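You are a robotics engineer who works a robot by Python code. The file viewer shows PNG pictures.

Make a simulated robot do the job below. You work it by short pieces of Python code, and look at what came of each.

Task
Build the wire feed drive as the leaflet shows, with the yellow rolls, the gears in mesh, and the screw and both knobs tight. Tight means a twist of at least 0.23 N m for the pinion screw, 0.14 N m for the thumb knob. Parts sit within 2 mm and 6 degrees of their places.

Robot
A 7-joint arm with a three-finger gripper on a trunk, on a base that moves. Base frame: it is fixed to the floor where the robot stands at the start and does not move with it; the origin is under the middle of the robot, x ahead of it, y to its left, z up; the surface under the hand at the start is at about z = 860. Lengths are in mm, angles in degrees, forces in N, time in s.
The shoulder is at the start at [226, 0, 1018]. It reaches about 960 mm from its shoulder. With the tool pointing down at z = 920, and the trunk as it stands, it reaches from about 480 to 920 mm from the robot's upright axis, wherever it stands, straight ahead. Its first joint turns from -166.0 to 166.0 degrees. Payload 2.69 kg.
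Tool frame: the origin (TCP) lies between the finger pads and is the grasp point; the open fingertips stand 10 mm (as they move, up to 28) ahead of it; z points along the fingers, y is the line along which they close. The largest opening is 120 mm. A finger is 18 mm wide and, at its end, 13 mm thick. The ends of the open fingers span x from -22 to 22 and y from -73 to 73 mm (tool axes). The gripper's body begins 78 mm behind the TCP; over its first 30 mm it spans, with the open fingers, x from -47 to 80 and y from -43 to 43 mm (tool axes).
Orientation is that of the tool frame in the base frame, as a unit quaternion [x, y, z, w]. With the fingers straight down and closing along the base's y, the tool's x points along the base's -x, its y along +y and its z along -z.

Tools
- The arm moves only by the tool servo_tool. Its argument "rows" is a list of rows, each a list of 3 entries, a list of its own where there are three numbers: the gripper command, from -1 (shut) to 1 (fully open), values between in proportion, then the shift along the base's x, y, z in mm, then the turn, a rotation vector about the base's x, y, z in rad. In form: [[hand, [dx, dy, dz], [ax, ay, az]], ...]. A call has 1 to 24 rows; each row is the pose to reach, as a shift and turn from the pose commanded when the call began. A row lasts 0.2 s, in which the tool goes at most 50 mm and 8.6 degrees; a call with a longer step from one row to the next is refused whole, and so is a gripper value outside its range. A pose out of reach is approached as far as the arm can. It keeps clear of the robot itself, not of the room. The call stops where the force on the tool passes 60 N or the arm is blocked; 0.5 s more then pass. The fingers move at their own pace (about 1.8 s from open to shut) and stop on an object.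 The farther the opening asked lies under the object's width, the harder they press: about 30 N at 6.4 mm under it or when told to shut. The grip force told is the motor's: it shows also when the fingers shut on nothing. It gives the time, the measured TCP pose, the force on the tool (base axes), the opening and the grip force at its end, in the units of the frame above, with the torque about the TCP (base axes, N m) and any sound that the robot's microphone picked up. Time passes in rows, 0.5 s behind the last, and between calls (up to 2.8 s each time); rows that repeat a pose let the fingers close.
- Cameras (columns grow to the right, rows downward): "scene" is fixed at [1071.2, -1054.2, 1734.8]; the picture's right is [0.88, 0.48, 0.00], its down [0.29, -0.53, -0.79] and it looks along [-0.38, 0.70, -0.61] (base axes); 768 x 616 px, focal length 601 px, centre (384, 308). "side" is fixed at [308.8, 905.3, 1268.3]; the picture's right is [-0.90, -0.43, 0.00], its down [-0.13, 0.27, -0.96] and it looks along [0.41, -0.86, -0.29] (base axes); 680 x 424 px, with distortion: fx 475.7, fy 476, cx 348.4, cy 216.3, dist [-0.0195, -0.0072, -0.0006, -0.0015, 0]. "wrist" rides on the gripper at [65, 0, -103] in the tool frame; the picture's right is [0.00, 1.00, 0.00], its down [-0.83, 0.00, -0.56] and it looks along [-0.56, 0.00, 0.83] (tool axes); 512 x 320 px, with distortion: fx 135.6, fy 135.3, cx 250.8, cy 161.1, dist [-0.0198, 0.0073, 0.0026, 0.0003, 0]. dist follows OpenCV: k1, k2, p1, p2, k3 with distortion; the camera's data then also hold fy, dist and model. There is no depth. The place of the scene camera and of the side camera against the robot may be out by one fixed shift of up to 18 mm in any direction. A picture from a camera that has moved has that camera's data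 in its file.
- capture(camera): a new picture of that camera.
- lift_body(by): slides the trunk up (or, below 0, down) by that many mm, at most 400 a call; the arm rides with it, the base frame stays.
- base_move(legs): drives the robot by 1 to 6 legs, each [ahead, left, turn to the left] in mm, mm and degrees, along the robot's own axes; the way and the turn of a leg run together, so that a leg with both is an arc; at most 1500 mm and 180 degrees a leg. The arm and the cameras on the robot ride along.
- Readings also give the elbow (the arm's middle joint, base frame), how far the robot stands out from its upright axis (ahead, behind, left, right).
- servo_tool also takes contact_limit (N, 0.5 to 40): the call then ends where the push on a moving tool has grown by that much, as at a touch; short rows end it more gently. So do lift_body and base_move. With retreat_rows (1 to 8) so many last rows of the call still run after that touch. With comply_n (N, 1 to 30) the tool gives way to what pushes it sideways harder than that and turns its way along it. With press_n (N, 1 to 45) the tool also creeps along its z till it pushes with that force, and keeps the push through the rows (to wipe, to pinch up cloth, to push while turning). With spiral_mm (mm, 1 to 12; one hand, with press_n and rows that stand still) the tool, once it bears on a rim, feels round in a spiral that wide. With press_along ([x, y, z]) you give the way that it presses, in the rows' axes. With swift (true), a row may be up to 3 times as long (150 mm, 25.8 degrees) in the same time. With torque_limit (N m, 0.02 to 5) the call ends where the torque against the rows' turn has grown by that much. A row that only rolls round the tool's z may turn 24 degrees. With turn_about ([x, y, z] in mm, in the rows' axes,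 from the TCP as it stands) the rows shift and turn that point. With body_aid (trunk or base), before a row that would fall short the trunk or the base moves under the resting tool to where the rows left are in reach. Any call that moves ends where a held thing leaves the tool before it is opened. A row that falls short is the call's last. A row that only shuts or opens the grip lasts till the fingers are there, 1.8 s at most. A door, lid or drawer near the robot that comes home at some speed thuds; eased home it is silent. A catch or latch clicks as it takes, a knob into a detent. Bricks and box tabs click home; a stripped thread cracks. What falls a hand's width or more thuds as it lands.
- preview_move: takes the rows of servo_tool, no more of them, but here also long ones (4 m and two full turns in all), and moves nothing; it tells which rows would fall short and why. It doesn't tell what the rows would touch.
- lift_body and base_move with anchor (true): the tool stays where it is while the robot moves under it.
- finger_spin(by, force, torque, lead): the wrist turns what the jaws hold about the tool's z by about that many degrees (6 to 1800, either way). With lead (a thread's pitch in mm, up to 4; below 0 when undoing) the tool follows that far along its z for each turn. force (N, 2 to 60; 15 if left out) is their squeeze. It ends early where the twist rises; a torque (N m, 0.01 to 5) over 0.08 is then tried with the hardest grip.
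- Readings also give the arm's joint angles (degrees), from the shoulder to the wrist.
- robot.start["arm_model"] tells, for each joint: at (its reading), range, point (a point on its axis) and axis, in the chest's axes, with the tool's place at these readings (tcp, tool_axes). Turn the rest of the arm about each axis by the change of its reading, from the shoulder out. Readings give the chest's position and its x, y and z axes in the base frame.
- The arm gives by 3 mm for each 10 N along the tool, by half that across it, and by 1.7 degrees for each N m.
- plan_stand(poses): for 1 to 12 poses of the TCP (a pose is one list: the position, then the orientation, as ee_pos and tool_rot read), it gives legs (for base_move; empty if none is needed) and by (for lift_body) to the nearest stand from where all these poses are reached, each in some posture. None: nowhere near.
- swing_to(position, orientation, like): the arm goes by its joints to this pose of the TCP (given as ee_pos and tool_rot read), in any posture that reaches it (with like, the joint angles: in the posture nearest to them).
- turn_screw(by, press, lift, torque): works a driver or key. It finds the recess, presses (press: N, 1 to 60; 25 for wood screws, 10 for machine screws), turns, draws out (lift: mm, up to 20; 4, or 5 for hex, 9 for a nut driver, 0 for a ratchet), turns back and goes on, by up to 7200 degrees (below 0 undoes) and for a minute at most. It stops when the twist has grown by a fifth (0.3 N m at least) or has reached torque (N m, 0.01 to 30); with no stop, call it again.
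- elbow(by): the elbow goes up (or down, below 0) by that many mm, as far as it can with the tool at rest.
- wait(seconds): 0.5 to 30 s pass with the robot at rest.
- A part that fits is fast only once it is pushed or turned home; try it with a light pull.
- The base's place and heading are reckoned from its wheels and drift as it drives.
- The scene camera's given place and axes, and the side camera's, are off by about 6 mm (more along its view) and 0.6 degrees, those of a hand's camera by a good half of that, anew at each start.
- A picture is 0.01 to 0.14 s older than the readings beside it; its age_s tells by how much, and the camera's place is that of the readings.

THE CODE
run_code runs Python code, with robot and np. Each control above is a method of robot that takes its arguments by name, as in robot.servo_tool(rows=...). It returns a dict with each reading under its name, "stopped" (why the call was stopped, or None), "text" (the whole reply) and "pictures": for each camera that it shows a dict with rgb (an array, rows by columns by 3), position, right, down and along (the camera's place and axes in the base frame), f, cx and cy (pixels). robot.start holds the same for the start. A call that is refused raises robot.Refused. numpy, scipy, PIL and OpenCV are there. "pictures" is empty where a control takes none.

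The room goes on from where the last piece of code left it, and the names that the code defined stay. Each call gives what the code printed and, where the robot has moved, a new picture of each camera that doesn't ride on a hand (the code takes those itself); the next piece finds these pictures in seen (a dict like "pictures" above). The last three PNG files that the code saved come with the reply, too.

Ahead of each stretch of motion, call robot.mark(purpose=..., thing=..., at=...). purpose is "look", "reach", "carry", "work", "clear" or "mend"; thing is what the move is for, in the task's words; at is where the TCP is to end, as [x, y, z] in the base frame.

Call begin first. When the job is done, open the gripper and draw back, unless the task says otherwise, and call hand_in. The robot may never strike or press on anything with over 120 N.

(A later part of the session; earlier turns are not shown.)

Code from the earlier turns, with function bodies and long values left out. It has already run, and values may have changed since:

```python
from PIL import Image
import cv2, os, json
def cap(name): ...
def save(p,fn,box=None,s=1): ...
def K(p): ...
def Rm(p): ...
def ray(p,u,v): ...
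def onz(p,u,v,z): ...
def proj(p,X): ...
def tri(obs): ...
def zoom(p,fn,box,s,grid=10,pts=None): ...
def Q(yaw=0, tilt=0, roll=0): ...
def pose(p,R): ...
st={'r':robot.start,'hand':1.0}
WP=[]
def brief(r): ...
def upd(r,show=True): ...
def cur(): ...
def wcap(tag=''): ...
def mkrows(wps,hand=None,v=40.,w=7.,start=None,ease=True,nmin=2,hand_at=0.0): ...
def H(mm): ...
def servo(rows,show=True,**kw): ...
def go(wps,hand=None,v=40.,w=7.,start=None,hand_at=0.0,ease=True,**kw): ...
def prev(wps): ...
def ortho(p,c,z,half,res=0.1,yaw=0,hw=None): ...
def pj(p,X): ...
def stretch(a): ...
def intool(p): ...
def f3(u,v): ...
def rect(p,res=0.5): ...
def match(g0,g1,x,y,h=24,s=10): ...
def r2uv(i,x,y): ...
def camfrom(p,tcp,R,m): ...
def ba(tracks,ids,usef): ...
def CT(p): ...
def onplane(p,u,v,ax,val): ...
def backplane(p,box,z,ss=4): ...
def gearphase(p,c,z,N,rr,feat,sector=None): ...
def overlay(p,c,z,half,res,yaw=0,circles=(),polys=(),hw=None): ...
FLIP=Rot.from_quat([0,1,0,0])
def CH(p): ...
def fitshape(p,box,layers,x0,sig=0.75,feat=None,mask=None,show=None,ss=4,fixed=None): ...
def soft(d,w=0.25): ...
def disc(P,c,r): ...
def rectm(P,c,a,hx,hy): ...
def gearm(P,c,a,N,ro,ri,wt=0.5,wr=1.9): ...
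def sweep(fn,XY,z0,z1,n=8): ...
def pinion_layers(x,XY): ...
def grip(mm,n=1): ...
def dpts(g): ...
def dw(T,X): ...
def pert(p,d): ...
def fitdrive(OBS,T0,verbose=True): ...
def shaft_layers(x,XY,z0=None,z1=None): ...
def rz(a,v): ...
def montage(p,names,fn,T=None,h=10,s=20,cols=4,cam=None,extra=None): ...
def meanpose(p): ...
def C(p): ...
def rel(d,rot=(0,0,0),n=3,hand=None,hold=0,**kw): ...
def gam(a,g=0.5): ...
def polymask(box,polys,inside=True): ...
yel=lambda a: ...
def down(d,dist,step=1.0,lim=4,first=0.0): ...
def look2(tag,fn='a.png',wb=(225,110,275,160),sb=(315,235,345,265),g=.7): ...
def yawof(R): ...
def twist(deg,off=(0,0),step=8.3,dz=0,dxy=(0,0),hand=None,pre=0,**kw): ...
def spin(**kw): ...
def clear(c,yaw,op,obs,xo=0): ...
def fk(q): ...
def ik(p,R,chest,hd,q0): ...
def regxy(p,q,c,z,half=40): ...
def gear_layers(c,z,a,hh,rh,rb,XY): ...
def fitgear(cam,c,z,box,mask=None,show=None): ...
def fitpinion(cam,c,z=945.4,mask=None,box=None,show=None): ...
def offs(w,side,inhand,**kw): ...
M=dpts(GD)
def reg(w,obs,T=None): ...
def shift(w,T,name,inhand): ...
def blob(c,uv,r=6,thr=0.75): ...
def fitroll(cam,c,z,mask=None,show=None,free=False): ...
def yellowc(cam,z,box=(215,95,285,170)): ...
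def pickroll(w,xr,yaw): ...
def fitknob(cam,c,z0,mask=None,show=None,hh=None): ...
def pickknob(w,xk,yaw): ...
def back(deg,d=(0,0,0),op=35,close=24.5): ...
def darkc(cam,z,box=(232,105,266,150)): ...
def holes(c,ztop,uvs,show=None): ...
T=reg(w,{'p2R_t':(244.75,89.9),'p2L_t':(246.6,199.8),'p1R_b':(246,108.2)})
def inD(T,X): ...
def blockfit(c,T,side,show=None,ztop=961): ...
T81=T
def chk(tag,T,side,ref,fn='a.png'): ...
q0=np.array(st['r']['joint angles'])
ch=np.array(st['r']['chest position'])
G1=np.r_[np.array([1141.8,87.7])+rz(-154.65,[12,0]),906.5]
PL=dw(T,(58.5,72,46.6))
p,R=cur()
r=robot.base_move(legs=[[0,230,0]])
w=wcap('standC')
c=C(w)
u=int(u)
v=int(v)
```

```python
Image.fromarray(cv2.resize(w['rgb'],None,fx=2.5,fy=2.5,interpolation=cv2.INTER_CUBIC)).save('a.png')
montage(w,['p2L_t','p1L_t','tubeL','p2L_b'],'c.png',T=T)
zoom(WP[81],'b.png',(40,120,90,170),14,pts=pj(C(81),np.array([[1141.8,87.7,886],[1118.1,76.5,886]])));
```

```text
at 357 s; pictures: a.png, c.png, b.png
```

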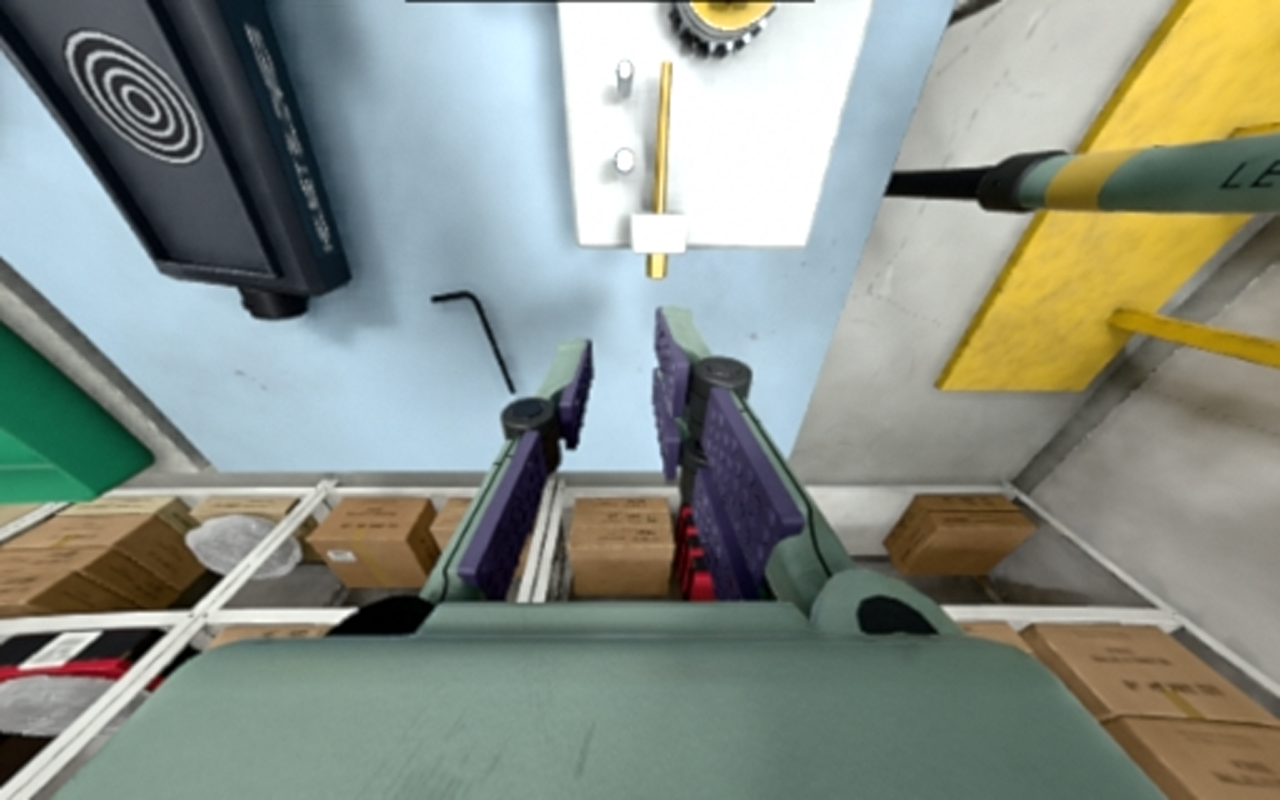

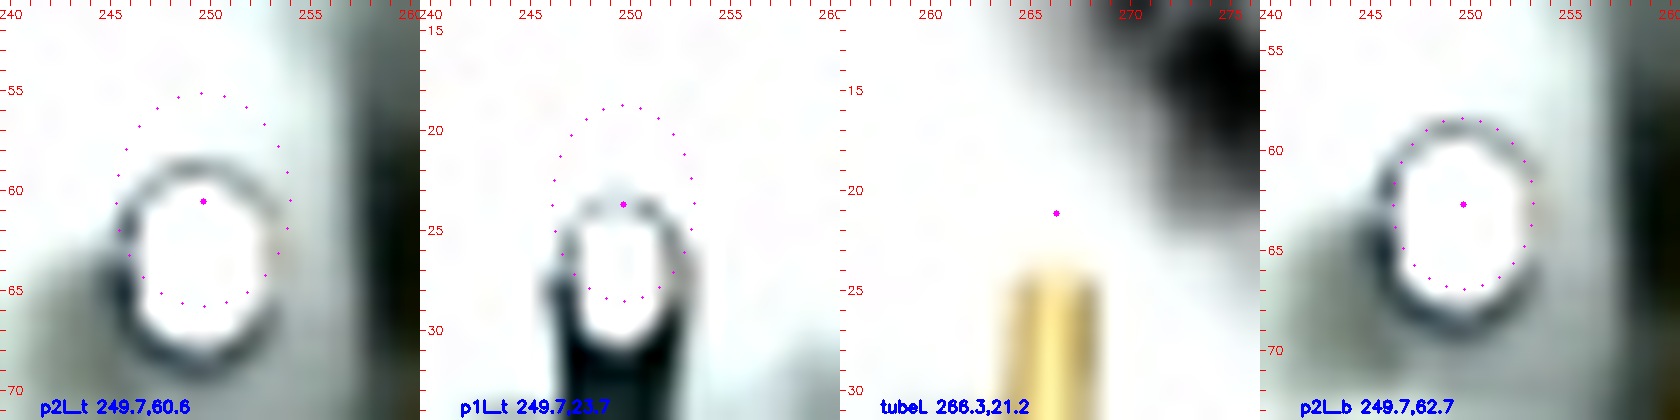

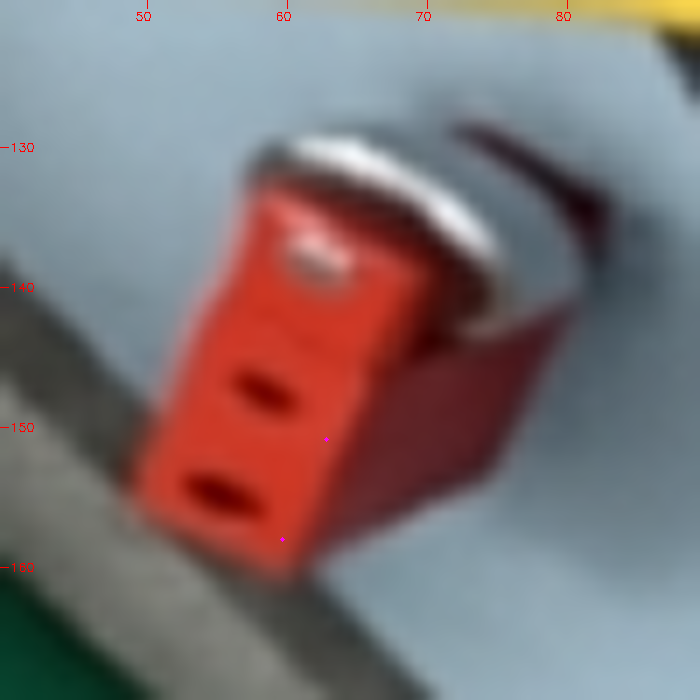

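```python
T=reg(w,{'p2L_t':(249.5,63.9),'p1L_t':(249.6,27.5),'tubeL':(266.2,24.3)},T);T89=T
print([onz(C(81),*uv,886) for uv in[(55.4,155),(58.5,147.6)]])
r=go([([960,205,1020],Q(50)),([1095,105,990],Q(30)),([1130,80,950],Q(25.3)),([1132,78,932],Q(25.3))],start=meanpose(w),hand=H(38))
w=wcap('arm1 pre')
Image.fromarray(cv2.resize(w['rgb'],None,fx=2.5,fy=2.5,interpolation=cv2.INTER_CUBIC)).save('a.png')
zoom(w,'b.png',(215,70,285,170),11);
```

```text
reg [690.13 163.9  934.7  -15.87] [ 0.1 -0.2 -0.  -0.1 -0.1  0.3]
[array([1142.29,   79.81,  886.  ]), array([1118.41,   68.51,  886.  ])]
t 359.7 pos [1127.8, 78.2, 930.7] rot [-0.216, 0.976, 0.001, 0.0] F [0.1, -1.0, 0.6] M [-0.01, 0.01, 0.01] open 38.0 gf 0.0 
  J [13.2, 101.4, -85.6, 40.4, 94.3, -101.5, -12.9] elbow [778.8, 38.7, 1090.7] base [232.6, 242.1, -16.2] chest [354.8, 207.5, 1017.1] stopped None
  >> joints allow a turn about the tool's z of: [180.0, -150.0]
wrist pic 90 arm1 pre [1127.8   78.2  930.7]
at 360 s; pictures: scene, side, a.png, b.png
```

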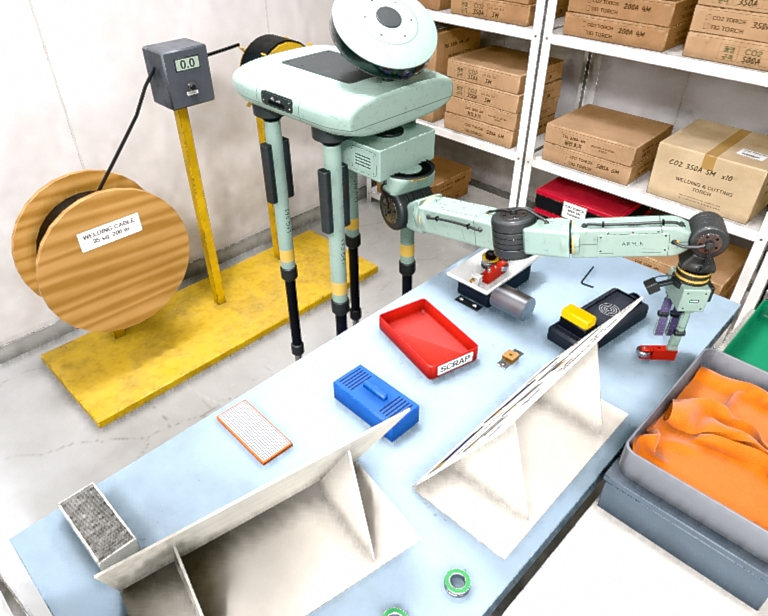

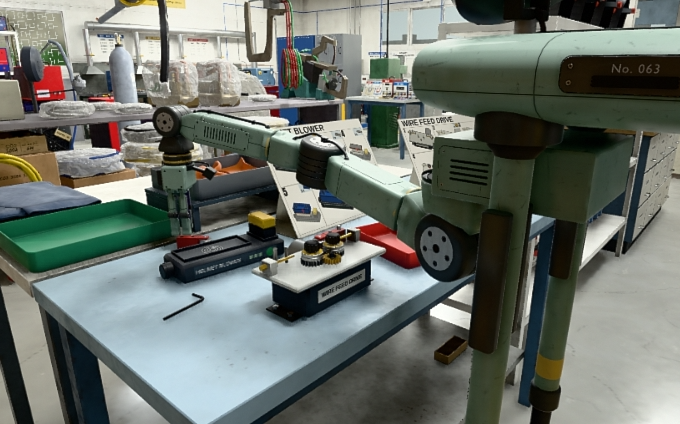

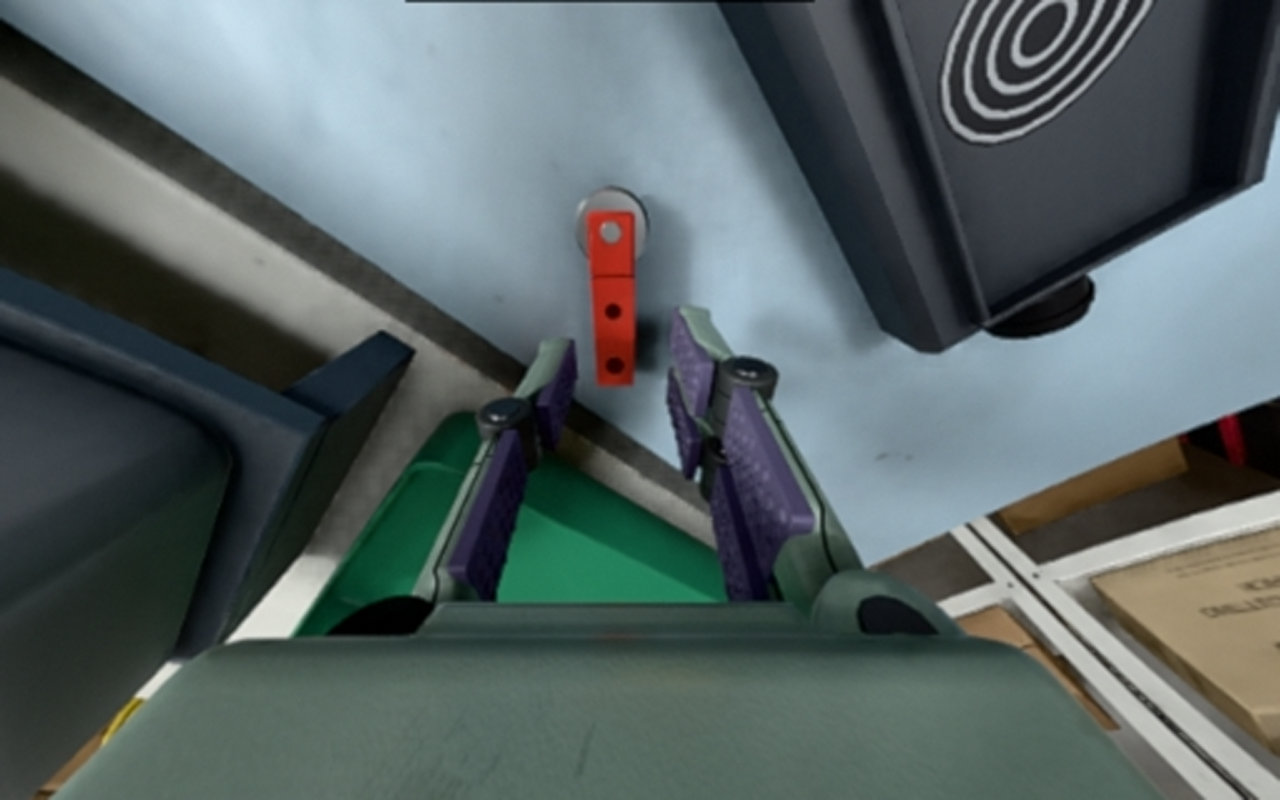

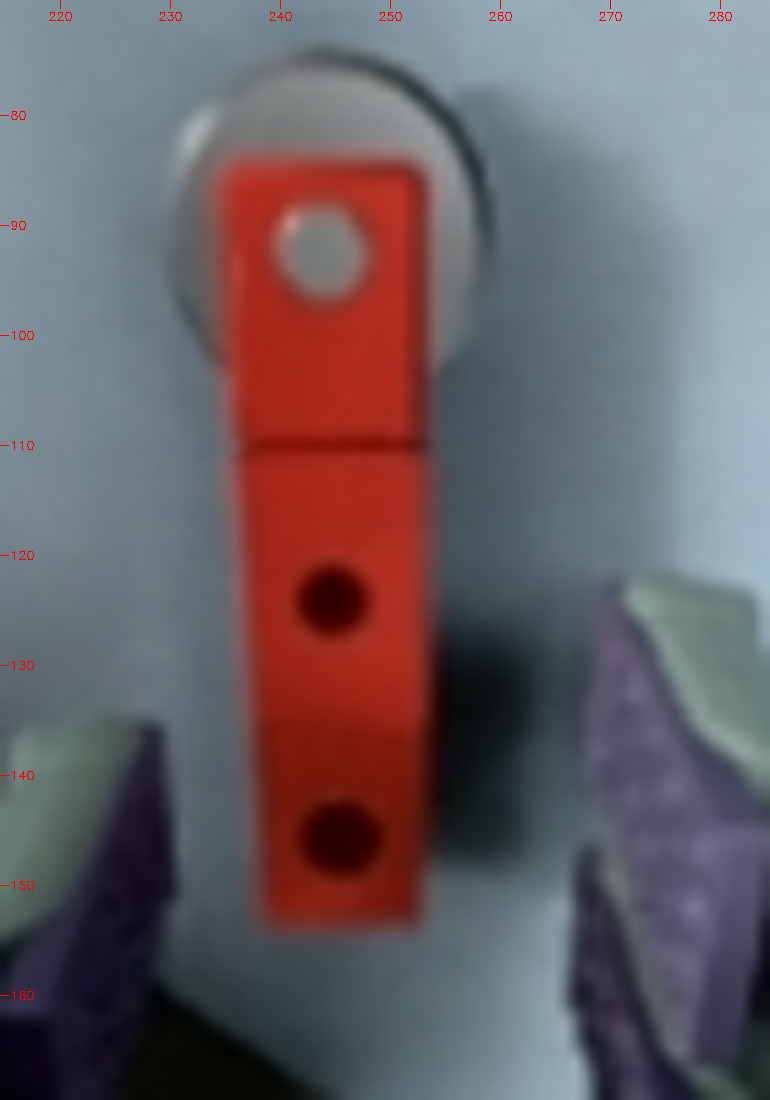

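```python
p,R=meanpose(w);y=yawof(R);c=CH(w);print(p,y)
hh=holes(c,885.5-p[2],[(245.5,145.7),(244.8,124.1)]);ax=onz(c,243.9,92.4,886-p[2]);print(ax)
ang=np.degrees(np.arctan2(hh[0,1]-ax[1],hh[0,0]-ax[0]));print(ang)
d=rz(y,[hh[0,0]-12.5,(hh[0,1]+hh[1,1])/2*0.9])
tgt=[float(p[0]+d[0]),float(p[1]+d[1]),906.5]
robot.mark(purpose='reach',thing='second pressure arm (red)',at=tgt)
r=go([(tgt,Q(y+ang))],start=(p,R),v=10,hand=H(30))
w=wcap('arm1 down');zoom(w,'b.png',(215,65,285,175),10)
holes(CH(w),885.5-meanpose(w)[0][2],[pj(CH(w),[12.5,0,-20.5]),pj(CH(w),[-13.5,0,-20.5])])
```

```text
[1127.87   78.09  930.92] 25.143183948876302
z -45.4 [[12.1, -4.13, 4.4, 4.27], [-14.11, -4.36, 3.43, 2.36]] spacing 26.21 ang -179.49
[-45.28  -4.45 -44.92]
0.32615551472157833
t 361.0 pos [1131.6, 73.8, 907.9] rot [-0.22, 0.975, 0.001, 0.001] F [-0.2, -0.5, -0.2] M [0.02, 0.02, 0.02] open 30.2 gf 0.1 
  J [13.1, 99.3, -85.7, 40.1, 92.9, -99.9, -13.9] elbow [778.1, 38.2, 1078.2] base [232.6, 242.1, -16.2] chest [354.8, 207.5, 1017.2] stopped None
  >> joints allow a turn about the tool's z of: [180.0, -150.0]
wrist pic 91 arm1 down [1131.6   73.8  907.9]
z -22.4 [[15.89, 4.47, 3.63, 11.1], [-12.06, 0.02, -0.28, 19.63]] spacing 28.3 ang -170.95
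at 361 s; pictures: scene, side, b.png
```

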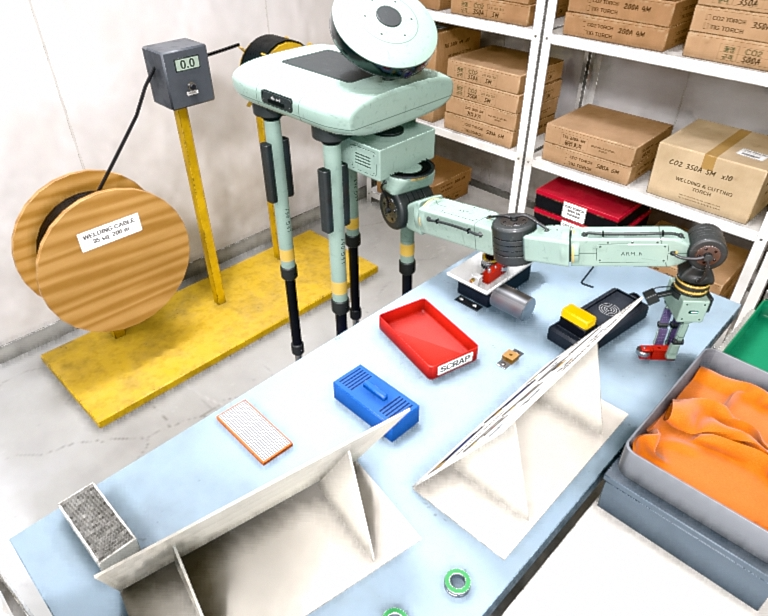

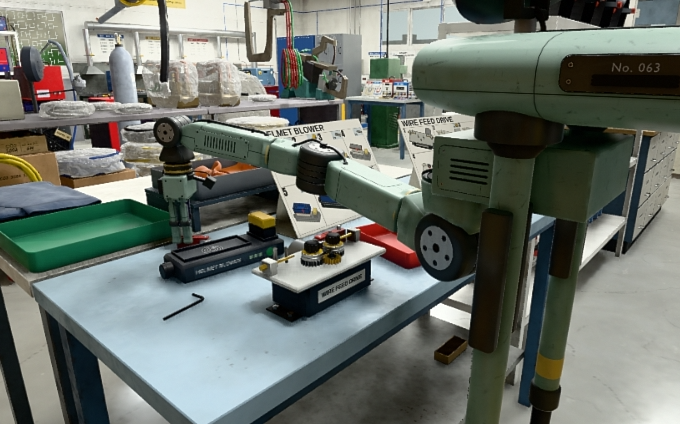

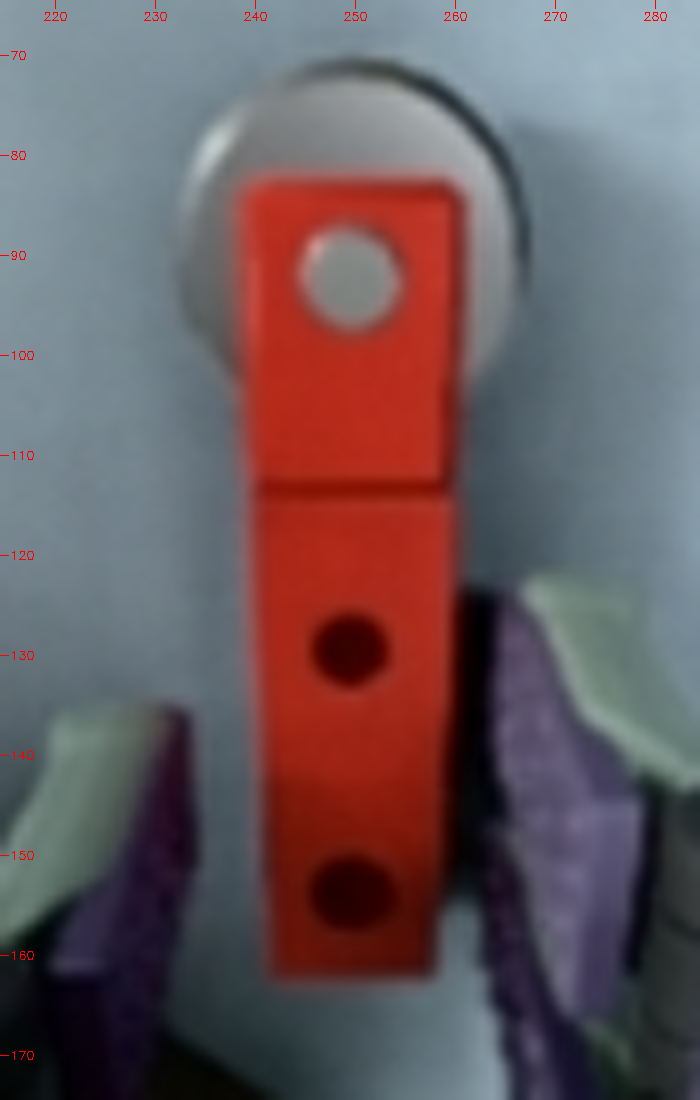

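```python
p,R=meanpose(w);y=yawof(R)
hh=holes(CH(w),885.5-p[2],[(249.8,153.7),(249.6,129.6)])
d=rz(y,[-1.0,0.8]);d=[float(d[0]),float(d[1]),-1.2]
r=servo([[H(26),d,[0,0,0]],[H(22),d,[0,0,0]],[H(13),d,[0,0,0]]]);st['cmd']=None
w=wcap('arm1 held');zoom(w,'b.png',(215,65,285,175),10);print(meanpose(w)[0])
hh=holes(CH(w),885.5-meanpose(w)[0][2],[(248.7,154.7),(248.6,130.8)])
```

```text
z -22.4 [[9.66, 0.98, 4.44, 3.81], [-16.74, 0.91, 3.53, 2.67]] spacing 26.4 ang -179.83
t 362.3 pos [1131.5, 76.4, 906.4] rot [-0.221, 0.975, -0.001, 0.001] F [0.0, 0.0, -0.1] M [-0.01, 0.0, 0.02] open 18.3 gf 23.9 
  J [13.5, 99.3, -85.6, 41.2, 92.7, -99.8, -13.3] elbow [777.5, 32.7, 1079.0] base [232.6, 242.1, -16.2] chest [354.8, 207.5, 1017.2] stopped None
  >> mean force: [-0.22, -0.27, -0.32] | joints allow a turn about the tool's z of: [180.0, -150.0]
wrist pic 92 arm1 held [1131.5   76.4  906.4]
[1130.96   75.94  906.08]
z -20.6 [[9.29, -0.1, 4.54, 5.54], [-16.78, -0.13, 3.48, 3.72]] spacing 26.07 ang -179.91
at 362 s; pictures: scene, side, b.png
```

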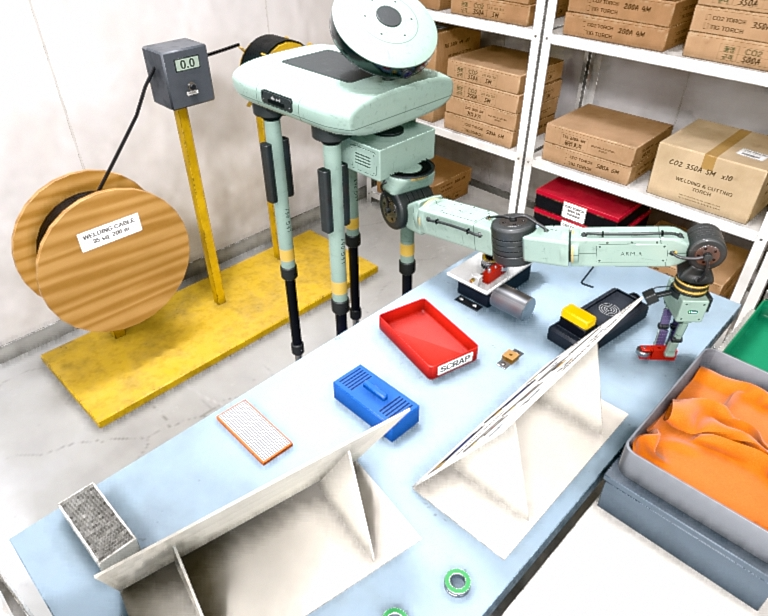

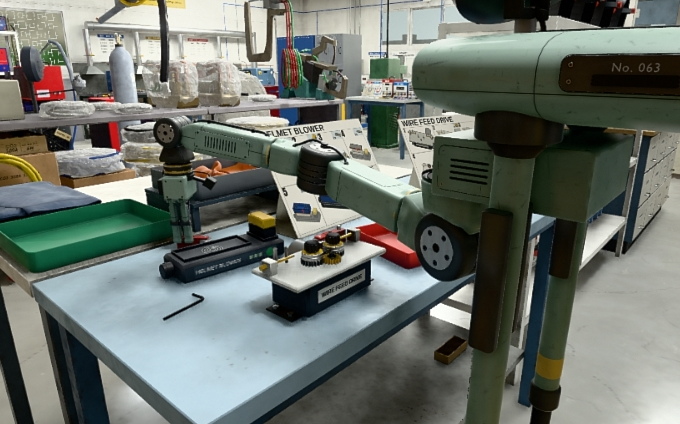

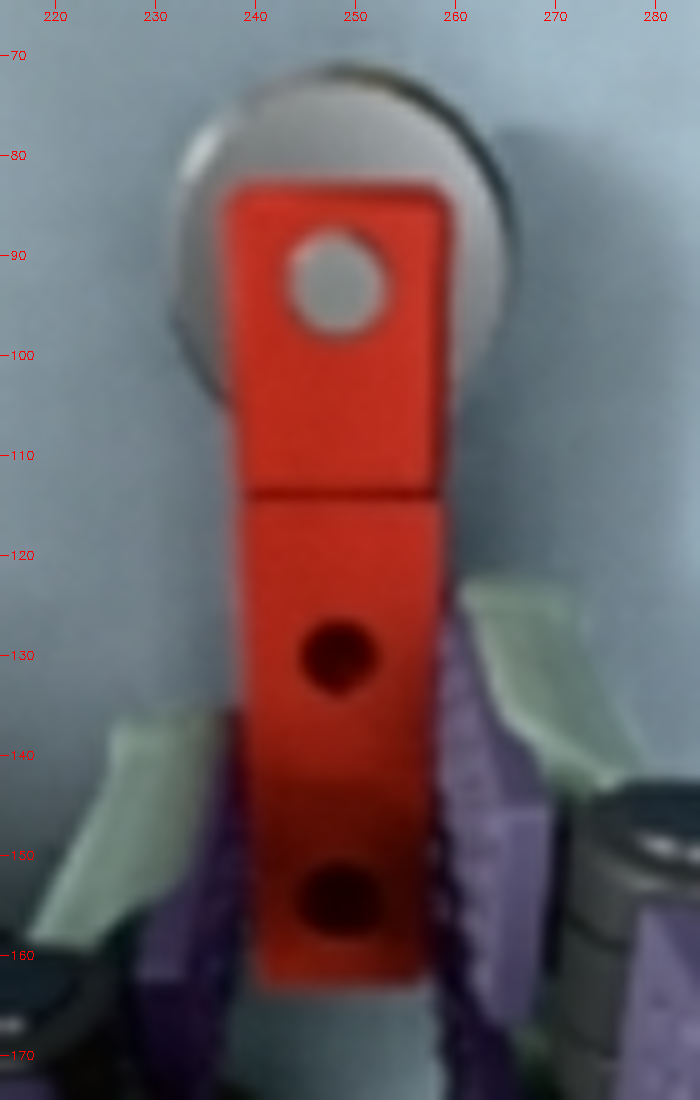

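```python
IH=np.array([9.3,-0.1,-46.3]);yL=T[3]+90-0.1
P2=dw(T,M['p2L_t']);tg=P2-(Q(yL)*FLIP.inv()).apply(IH)+[0,0,5];print(tg)
robot.mark(purpose='carry',thing='second pressure arm (red)',at=[float(tg[0]),float(tg[1]),982.])
p,R=meanpose(w)
r=go([([p[0]-2,p[1],940],R),([1090,100,1020],Q(32)),([930,165,1050],Q(55)),(tg+[15,-4,16],Q(yL)),(tg,Q(yL))],start=(p,R),v=34)
w=wcap('arm1 over');p,R=meanpose(w)
h=p+(R*FLIP.inv()).apply(IH);print('hole',h,'in drive',np.round(inD(T,h),2),'yaw',yawof(R),'lean',np.degrees(R.apply([0,0,1])[:2]))
zoom(w,'a.png',(200,0,360,190),7,pts=pj(C(w),dw(T,[(0,0,14),(22.7,27.7,38),(22.7,-27.7,38),(58.5,-27.2,27)])))
hh=holes(CH(w),-20.6,[(248.7,154.7),(248.6,130.8)])
zoom(cap('side'),'b.png',(255,220,325,280),14);
```

```text
[ 766.73  219.83 1021.59]
t 366.1 pos [765.0, 218.2, 1020.7] rot [-0.6, 0.8, -0.002, -0.001] F [0.0, 0.2, -0.9] M [0.06, -0.05, -0.01] open 18.3 gf 23.4 
  J [45.6, 108.8, -57.5, 124.6, 124.7, -103.9, -1.2] elbow [636.6, -100.1, 1151.4] base [232.6, 242.1, -16.2] chest [354.9, 207.4, 1016.8] stopped None
  >> joints allow a turn about the tool's z of: [180.0, -170.0]
wrist pic 93 arm1 over [ 765.   218.2 1020.7]
hole [767.91 227.9  974.56] in drive [57.31 82.83 39.86] yaw 73.94873863703788 lean [-0.05 -0.26]
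z -20.6 [[9.6, -0.96, 4.63, 4.2], [-16.72, -0.04, 3.41, 6.43]] spacing 26.33 ang 178.0
at 366 s; pictures: scene, side, a.png, b.png
```

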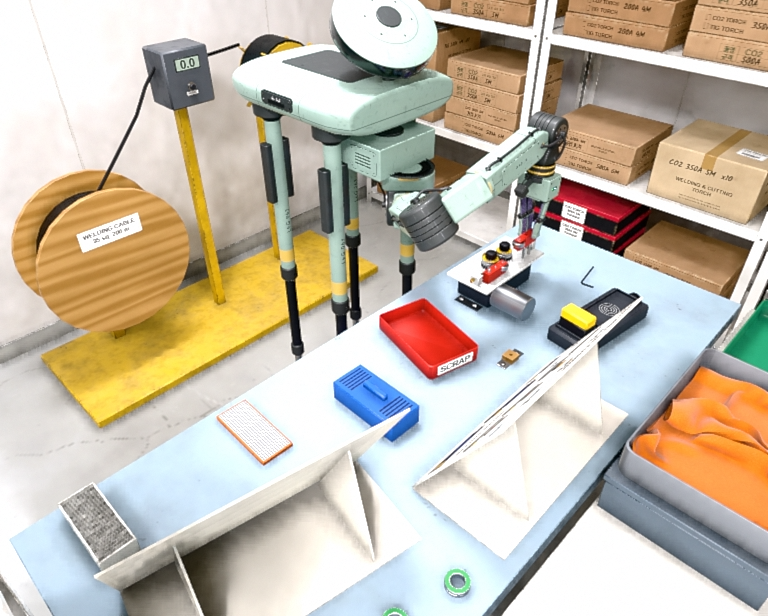

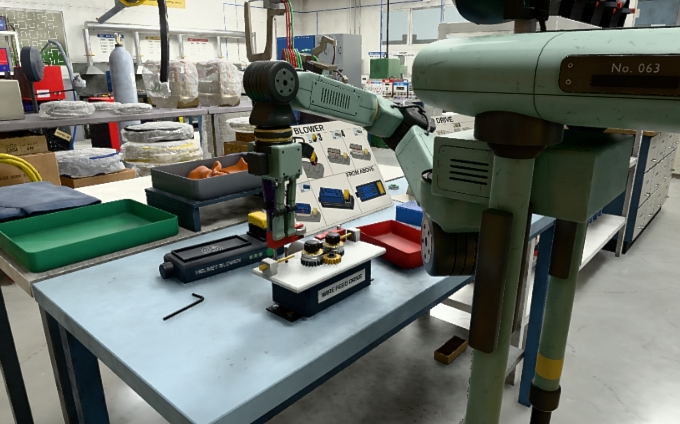

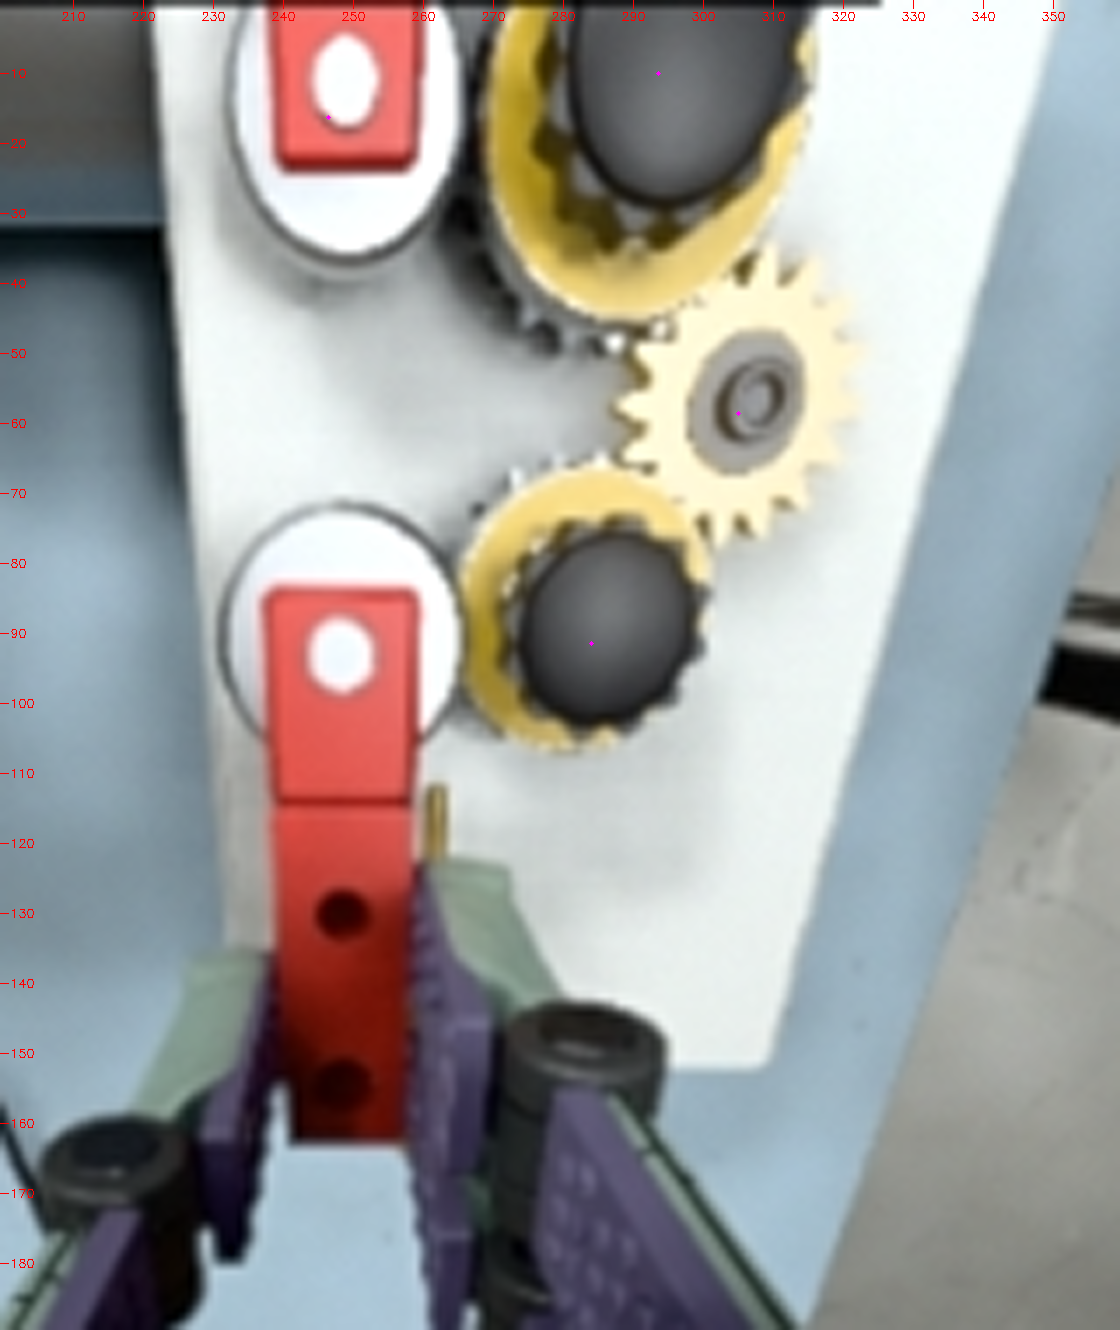

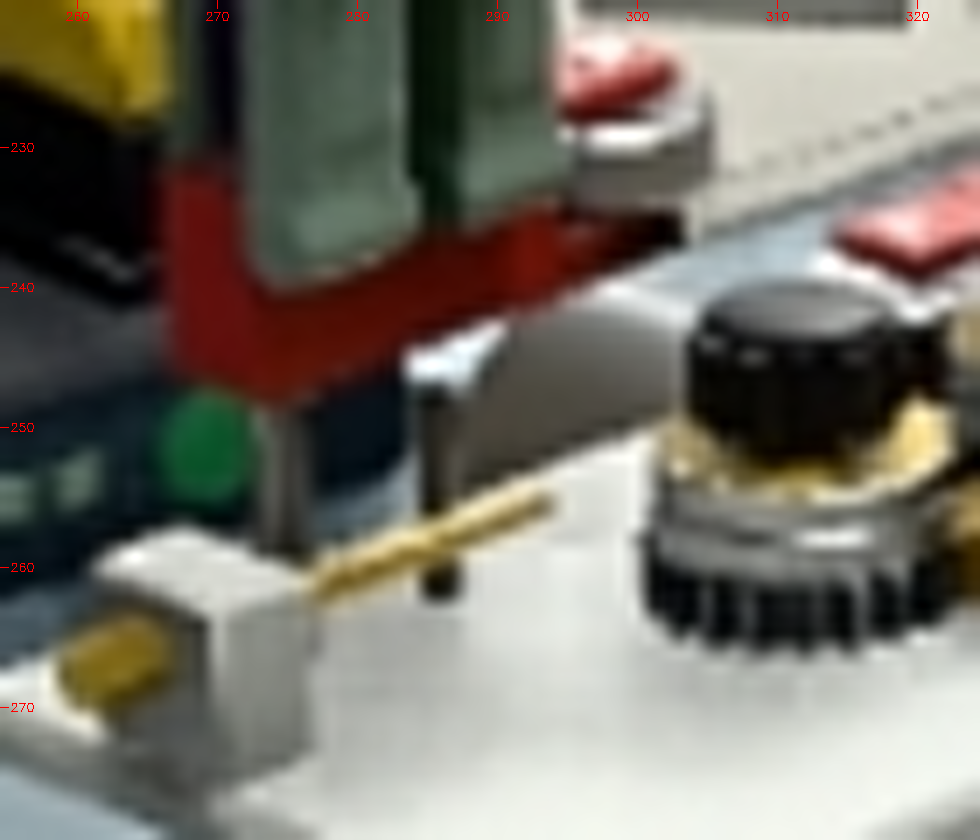

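```python
from scipy.ndimage import map_coordinates
def edge(c,T,pt,dirv,span,along=0,half=5,feat=lambda im:im[...,0]):
    # position of the strongest step across dirv (drive frame) near pt
    im=feat(c['rgb'].astype(float));s=np.arange(-half,half+.01,.1);dv=np.array([*dirv,0.]);al=np.array([-dirv[1],dirv[0],0.])
    pr=np.mean([map_coordinates(im,pj(c,dw(T,np.array(pt)+t*al+s[:,None]*dv))[:,::-1].T,order=3) for t in np.linspace(-span,span,15)],0)
    g=np.gradient(pr);k=np.argmax(abs(g));g=g*np.sign(g[k]);m=(abs(s-s[k])<2.5)&(g>.4*g[k]);return round(float(np.array(pt)@dv+(s[m]*(g[m]-.4*g[k])).sum()/(g[m]-.4*g[k]).sum()),2)
def ridge(c,T,pt,span,half=6,feat=lambda im:im[...,0]-im[...,2]):
    im=feat(c['rgb'].astype(float));s=np.arange(-half,half+.01,.1)
    pr=np.mean([map_coordinates(im,pj(c,dw(T,np.array(pt)+[0,t,0]+s[:,None]*[1,0,0]))[:,::-1].T,order=3) for t in np.linspace(-span,span,15)],0)
    g=np.clip(pr-(pr.max()+pr.min())/2,0,None);return round(float(pt[0]+(s*g).sum()/g.sum()),2)
GB=lambda im:im[...,1]-im[...,2]
def marks(i,T):
    c=C(i);p,R=meanpose(WP[i])
    print(i,'hole',np.round(inD(T,p+(R*FLIP.inv()).apply(IH)),2),'yaw',round(yawof(R)-90-T[3],2),'tube a',ridge(c,T,(42,58,16),3,feat=GB),'tube end',edge(c,T,(42,53,16),(0,1),1,feat=GB),'left edge',edge(c,T,(-20,121,0),(0,1),5),
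      'back',[edge(c,T,(83,b,0),(1,0),6) for b in((-10,45,70) if i!=89 else (45,70,105))],'front',[edge(c,T,(-36,b,0),(1,0),6) for b in((-10,45,70,105) if i!=89 else (45,70,105))])
marks(89,T);marks(93,T)
c=C(93)
for nm,uv,z in[('R axle',(249,11),27),('screw flange',(306,57),13),('tube',(261.9,111.8),16)]: print(nm,np.round(inD(T,onz(c,*uv,T[2]+z)),2))
x,e=fitknob(c,dw(T,(21,26,0)),T[2]+24);print('knobL',np.round(inD(T,np.r_[x[:2],0]),2),x,e)
for i in (84,86,88):
    c=C(i);p,R=meanpose(WP[i]);print(i,np.round(inD(T81,p+(R*FLIP.inv()).apply([-12.3,0,-46.6])),2),'tube a',ridge(c,T81,(42,-99,16),1.5,feat=GB),'back',[edge(c,T81,(83,b,0),(1,0),4) for b in(-112,)])
c=C(88)
for nm,uv,z in[('R axle',(249.2,160),27),('small',(249.3,140.2),25.5),('tube',(259.8,140.5),16)]: print(nm,np.round(inD(T81,onz(c,*uv,T[2]+z)),2))
```

```text
89 hole [ 59.46 161.62  44.52] yaw 0.13 tube a 43.18 tube end 53.11 left edge 118.11 back [83.83, 83.69, 82.4] front [-35.01, -34.76, -34.48]
93 hole [57.31 82.83 39.86] yaw -0.18 tube a 41.42 tube end 52.53 left edge 117.72 back [82.27, 81.87, 82.07] front [-37.21, -36.6, -36.22, -36.28]
R axle [ 56.28 -30.18  27.  ]
screw flange [-1.13 -1.26 13.  ]
tube [41.56 52.4  16.  ]
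knobL [  21.17   26.62 -934.7 ] [717.78 183.72   5.86  17.41  12.35] 26.073086320095015
84 [ 57.53 -84.8   25.84] tube a 42.09 back [83.31]
86 [ 58.   -84.41   1.95] tube a 42.4 back [83.38]
88 [ 58.16 -84.14  45.  ] tube a 42.35 back [83.36]
R axle [ 57.89 -27.08  27.29]
small [ 57.73 -57.45  25.79]
tube [ 43.1  -52.59  16.29]
at 366 s; pictures: none, as the robot has not moved
```

```python
h=st['hand'];d=rz(T[3],[-0.3,0.0])
r=servo([[h,[float(d[0]),float(d[1]),-z],[0,0,0]] for z in [1.5,3,4,5,6,7,8,9,10,11,12.5,14]],contact_limit=7);st['cmd']=None
w=wcap('arm1 on');marks(len(WP)-1,T)
Image.fromarray(np.hstack([gam(zoom(WP[i],None,(225,65,275,170),8),.8) for i in (93,94)]+[zoom(cap('side'),None,(255,220,325,280),14)])).save('b.png')
```

```text
t 368.9 pos [767.2, 219.4, 1007.5] rot [-0.601, 0.799, 0.001, 0.0] F [0.1, 1.4, -0.8] M [0.15, 0.01, 0.02] open 18.3 gf 23.8 
  J [45.8, 107.5, -58.8, 126.0, 123.3, -102.9, -1.0] elbow [638.1, -104.4, 1144.5] base [232.6, 242.2, -16.2] chest [355.2, 207.5, 1018.7] stopped None
  >> joints allow a turn about the tool's z of: [180.0, -170.0]
wrist pic 94 arm1 on [ 767.2  219.4 1007.5]
94 hole [59.06 83.82 26.39] yaw -0.06 tube a 42.84 tube end 52.88 left edge 117.69 back [83.8, 83.64, 83.78] front [-35.44, -34.9, -34.93, -34.68]
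at 369 s; pictures: scene, side, b.png
```

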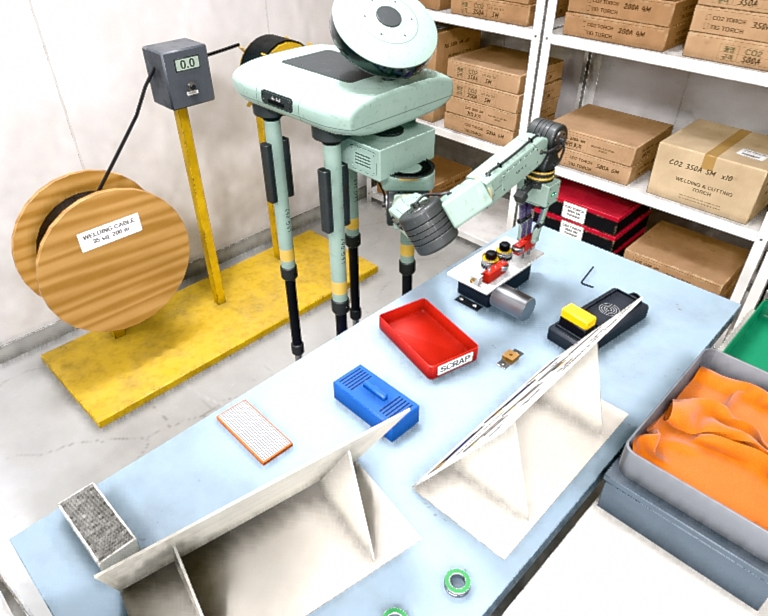

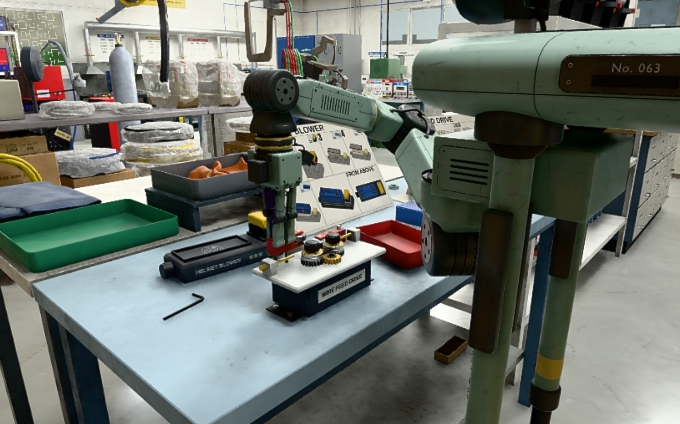

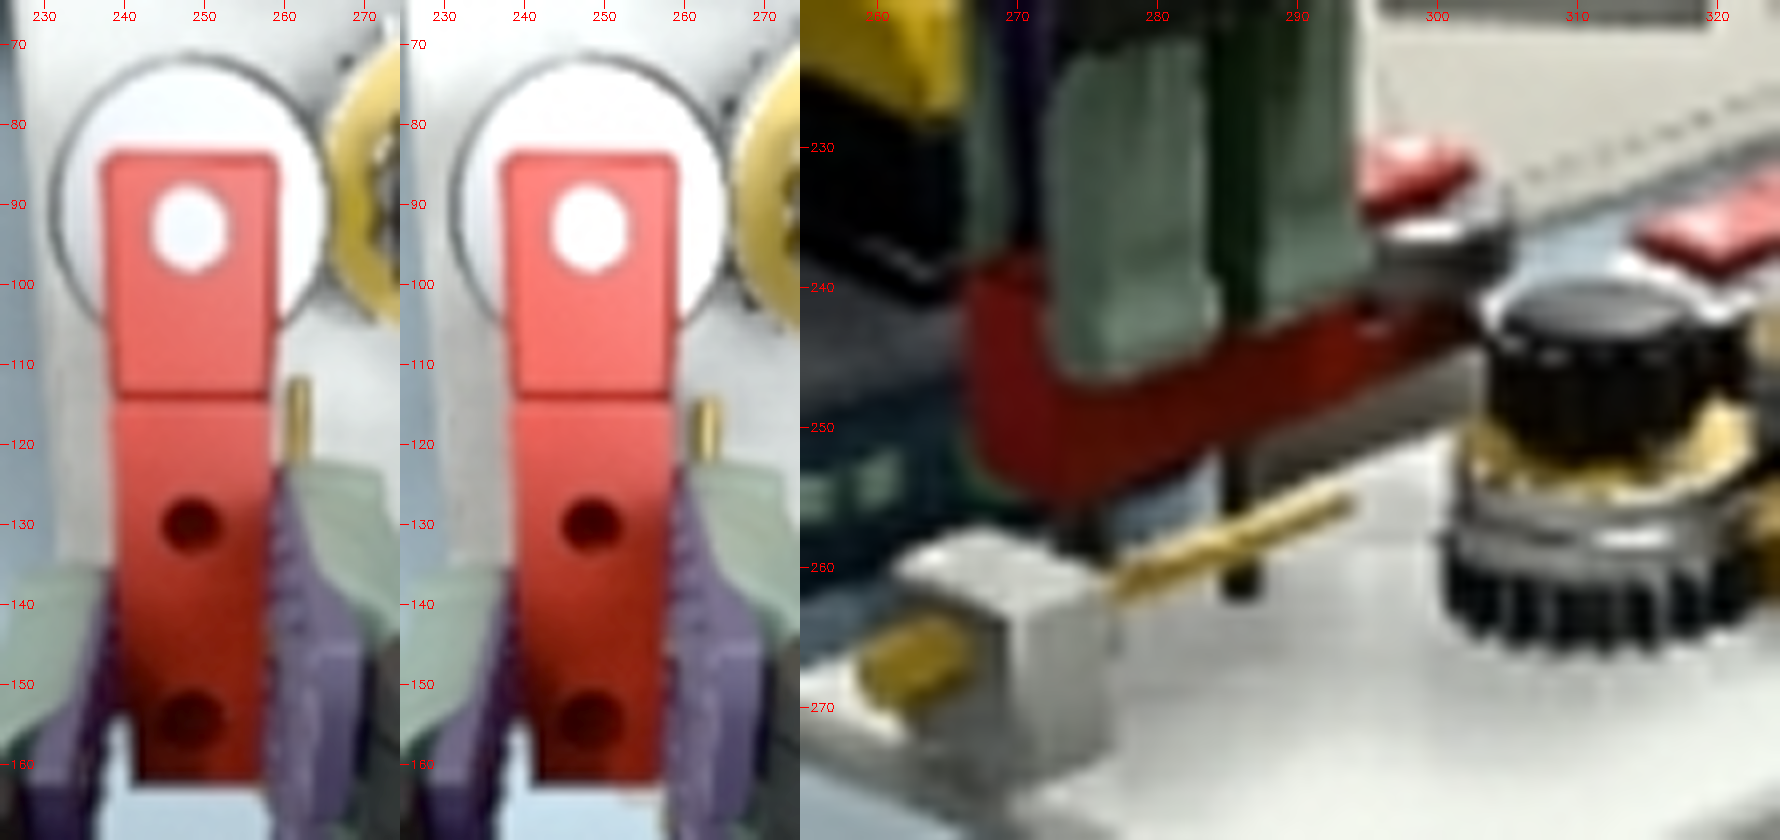

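```python
h=st['hand']
r=servo([[h,[-0.2,0.2,-z],[0,0,0]] for z in [2,4,6,8,10,12,14,16,18,20,22,23.5,24.5,25.5,26.3,27.1,27.9,28.7,29.5,30.3]],contact_limit=8);st['cmd']=None
w=wcap('arm1 seated');print(meanpose(w)[0])
Image.fromarray(np.hstack([gam(zoom(WP[i],None,(225,65,275,170),8),.8) for i in (94,95)]+[zoom(cap('side'),None,(255,220,325,280),14)])).save('b.png')
```

```text
t 373.5 pos [766.3, 219.2, 982.6] rot [-0.601, 0.8, -0.001, -0.002] F [0.1, -0.3, 0.1] M [0.07, -0.04, 0.04] open 18.3 gf 23.7 
  J [46.0, 106.1, -61.8, 128.7, 120.6, -100.6, -0.4] elbow [637.0, -109.6, 1133.9] base [232.6, 242.2, -16.2] chest [355.3, 207.4, 1019.2] stopped stopped in row 20: the force on the tool changed by as much as was asked; the commanded pose now lies on the row's line, as far along as the tool got
  >> joints allow a turn about the tool's z of: [180.0, -180.0] | stopped in row 20: the force on the tool changed by as much as was asked; the commanded pose now lies on the row's line, as far along as the tool got
wrist pic 95 arm1 seated [766.3 219.2 982.6]
[765.96 219.22 982.73]
at 373 s; pictures: scene, side, b.png
```

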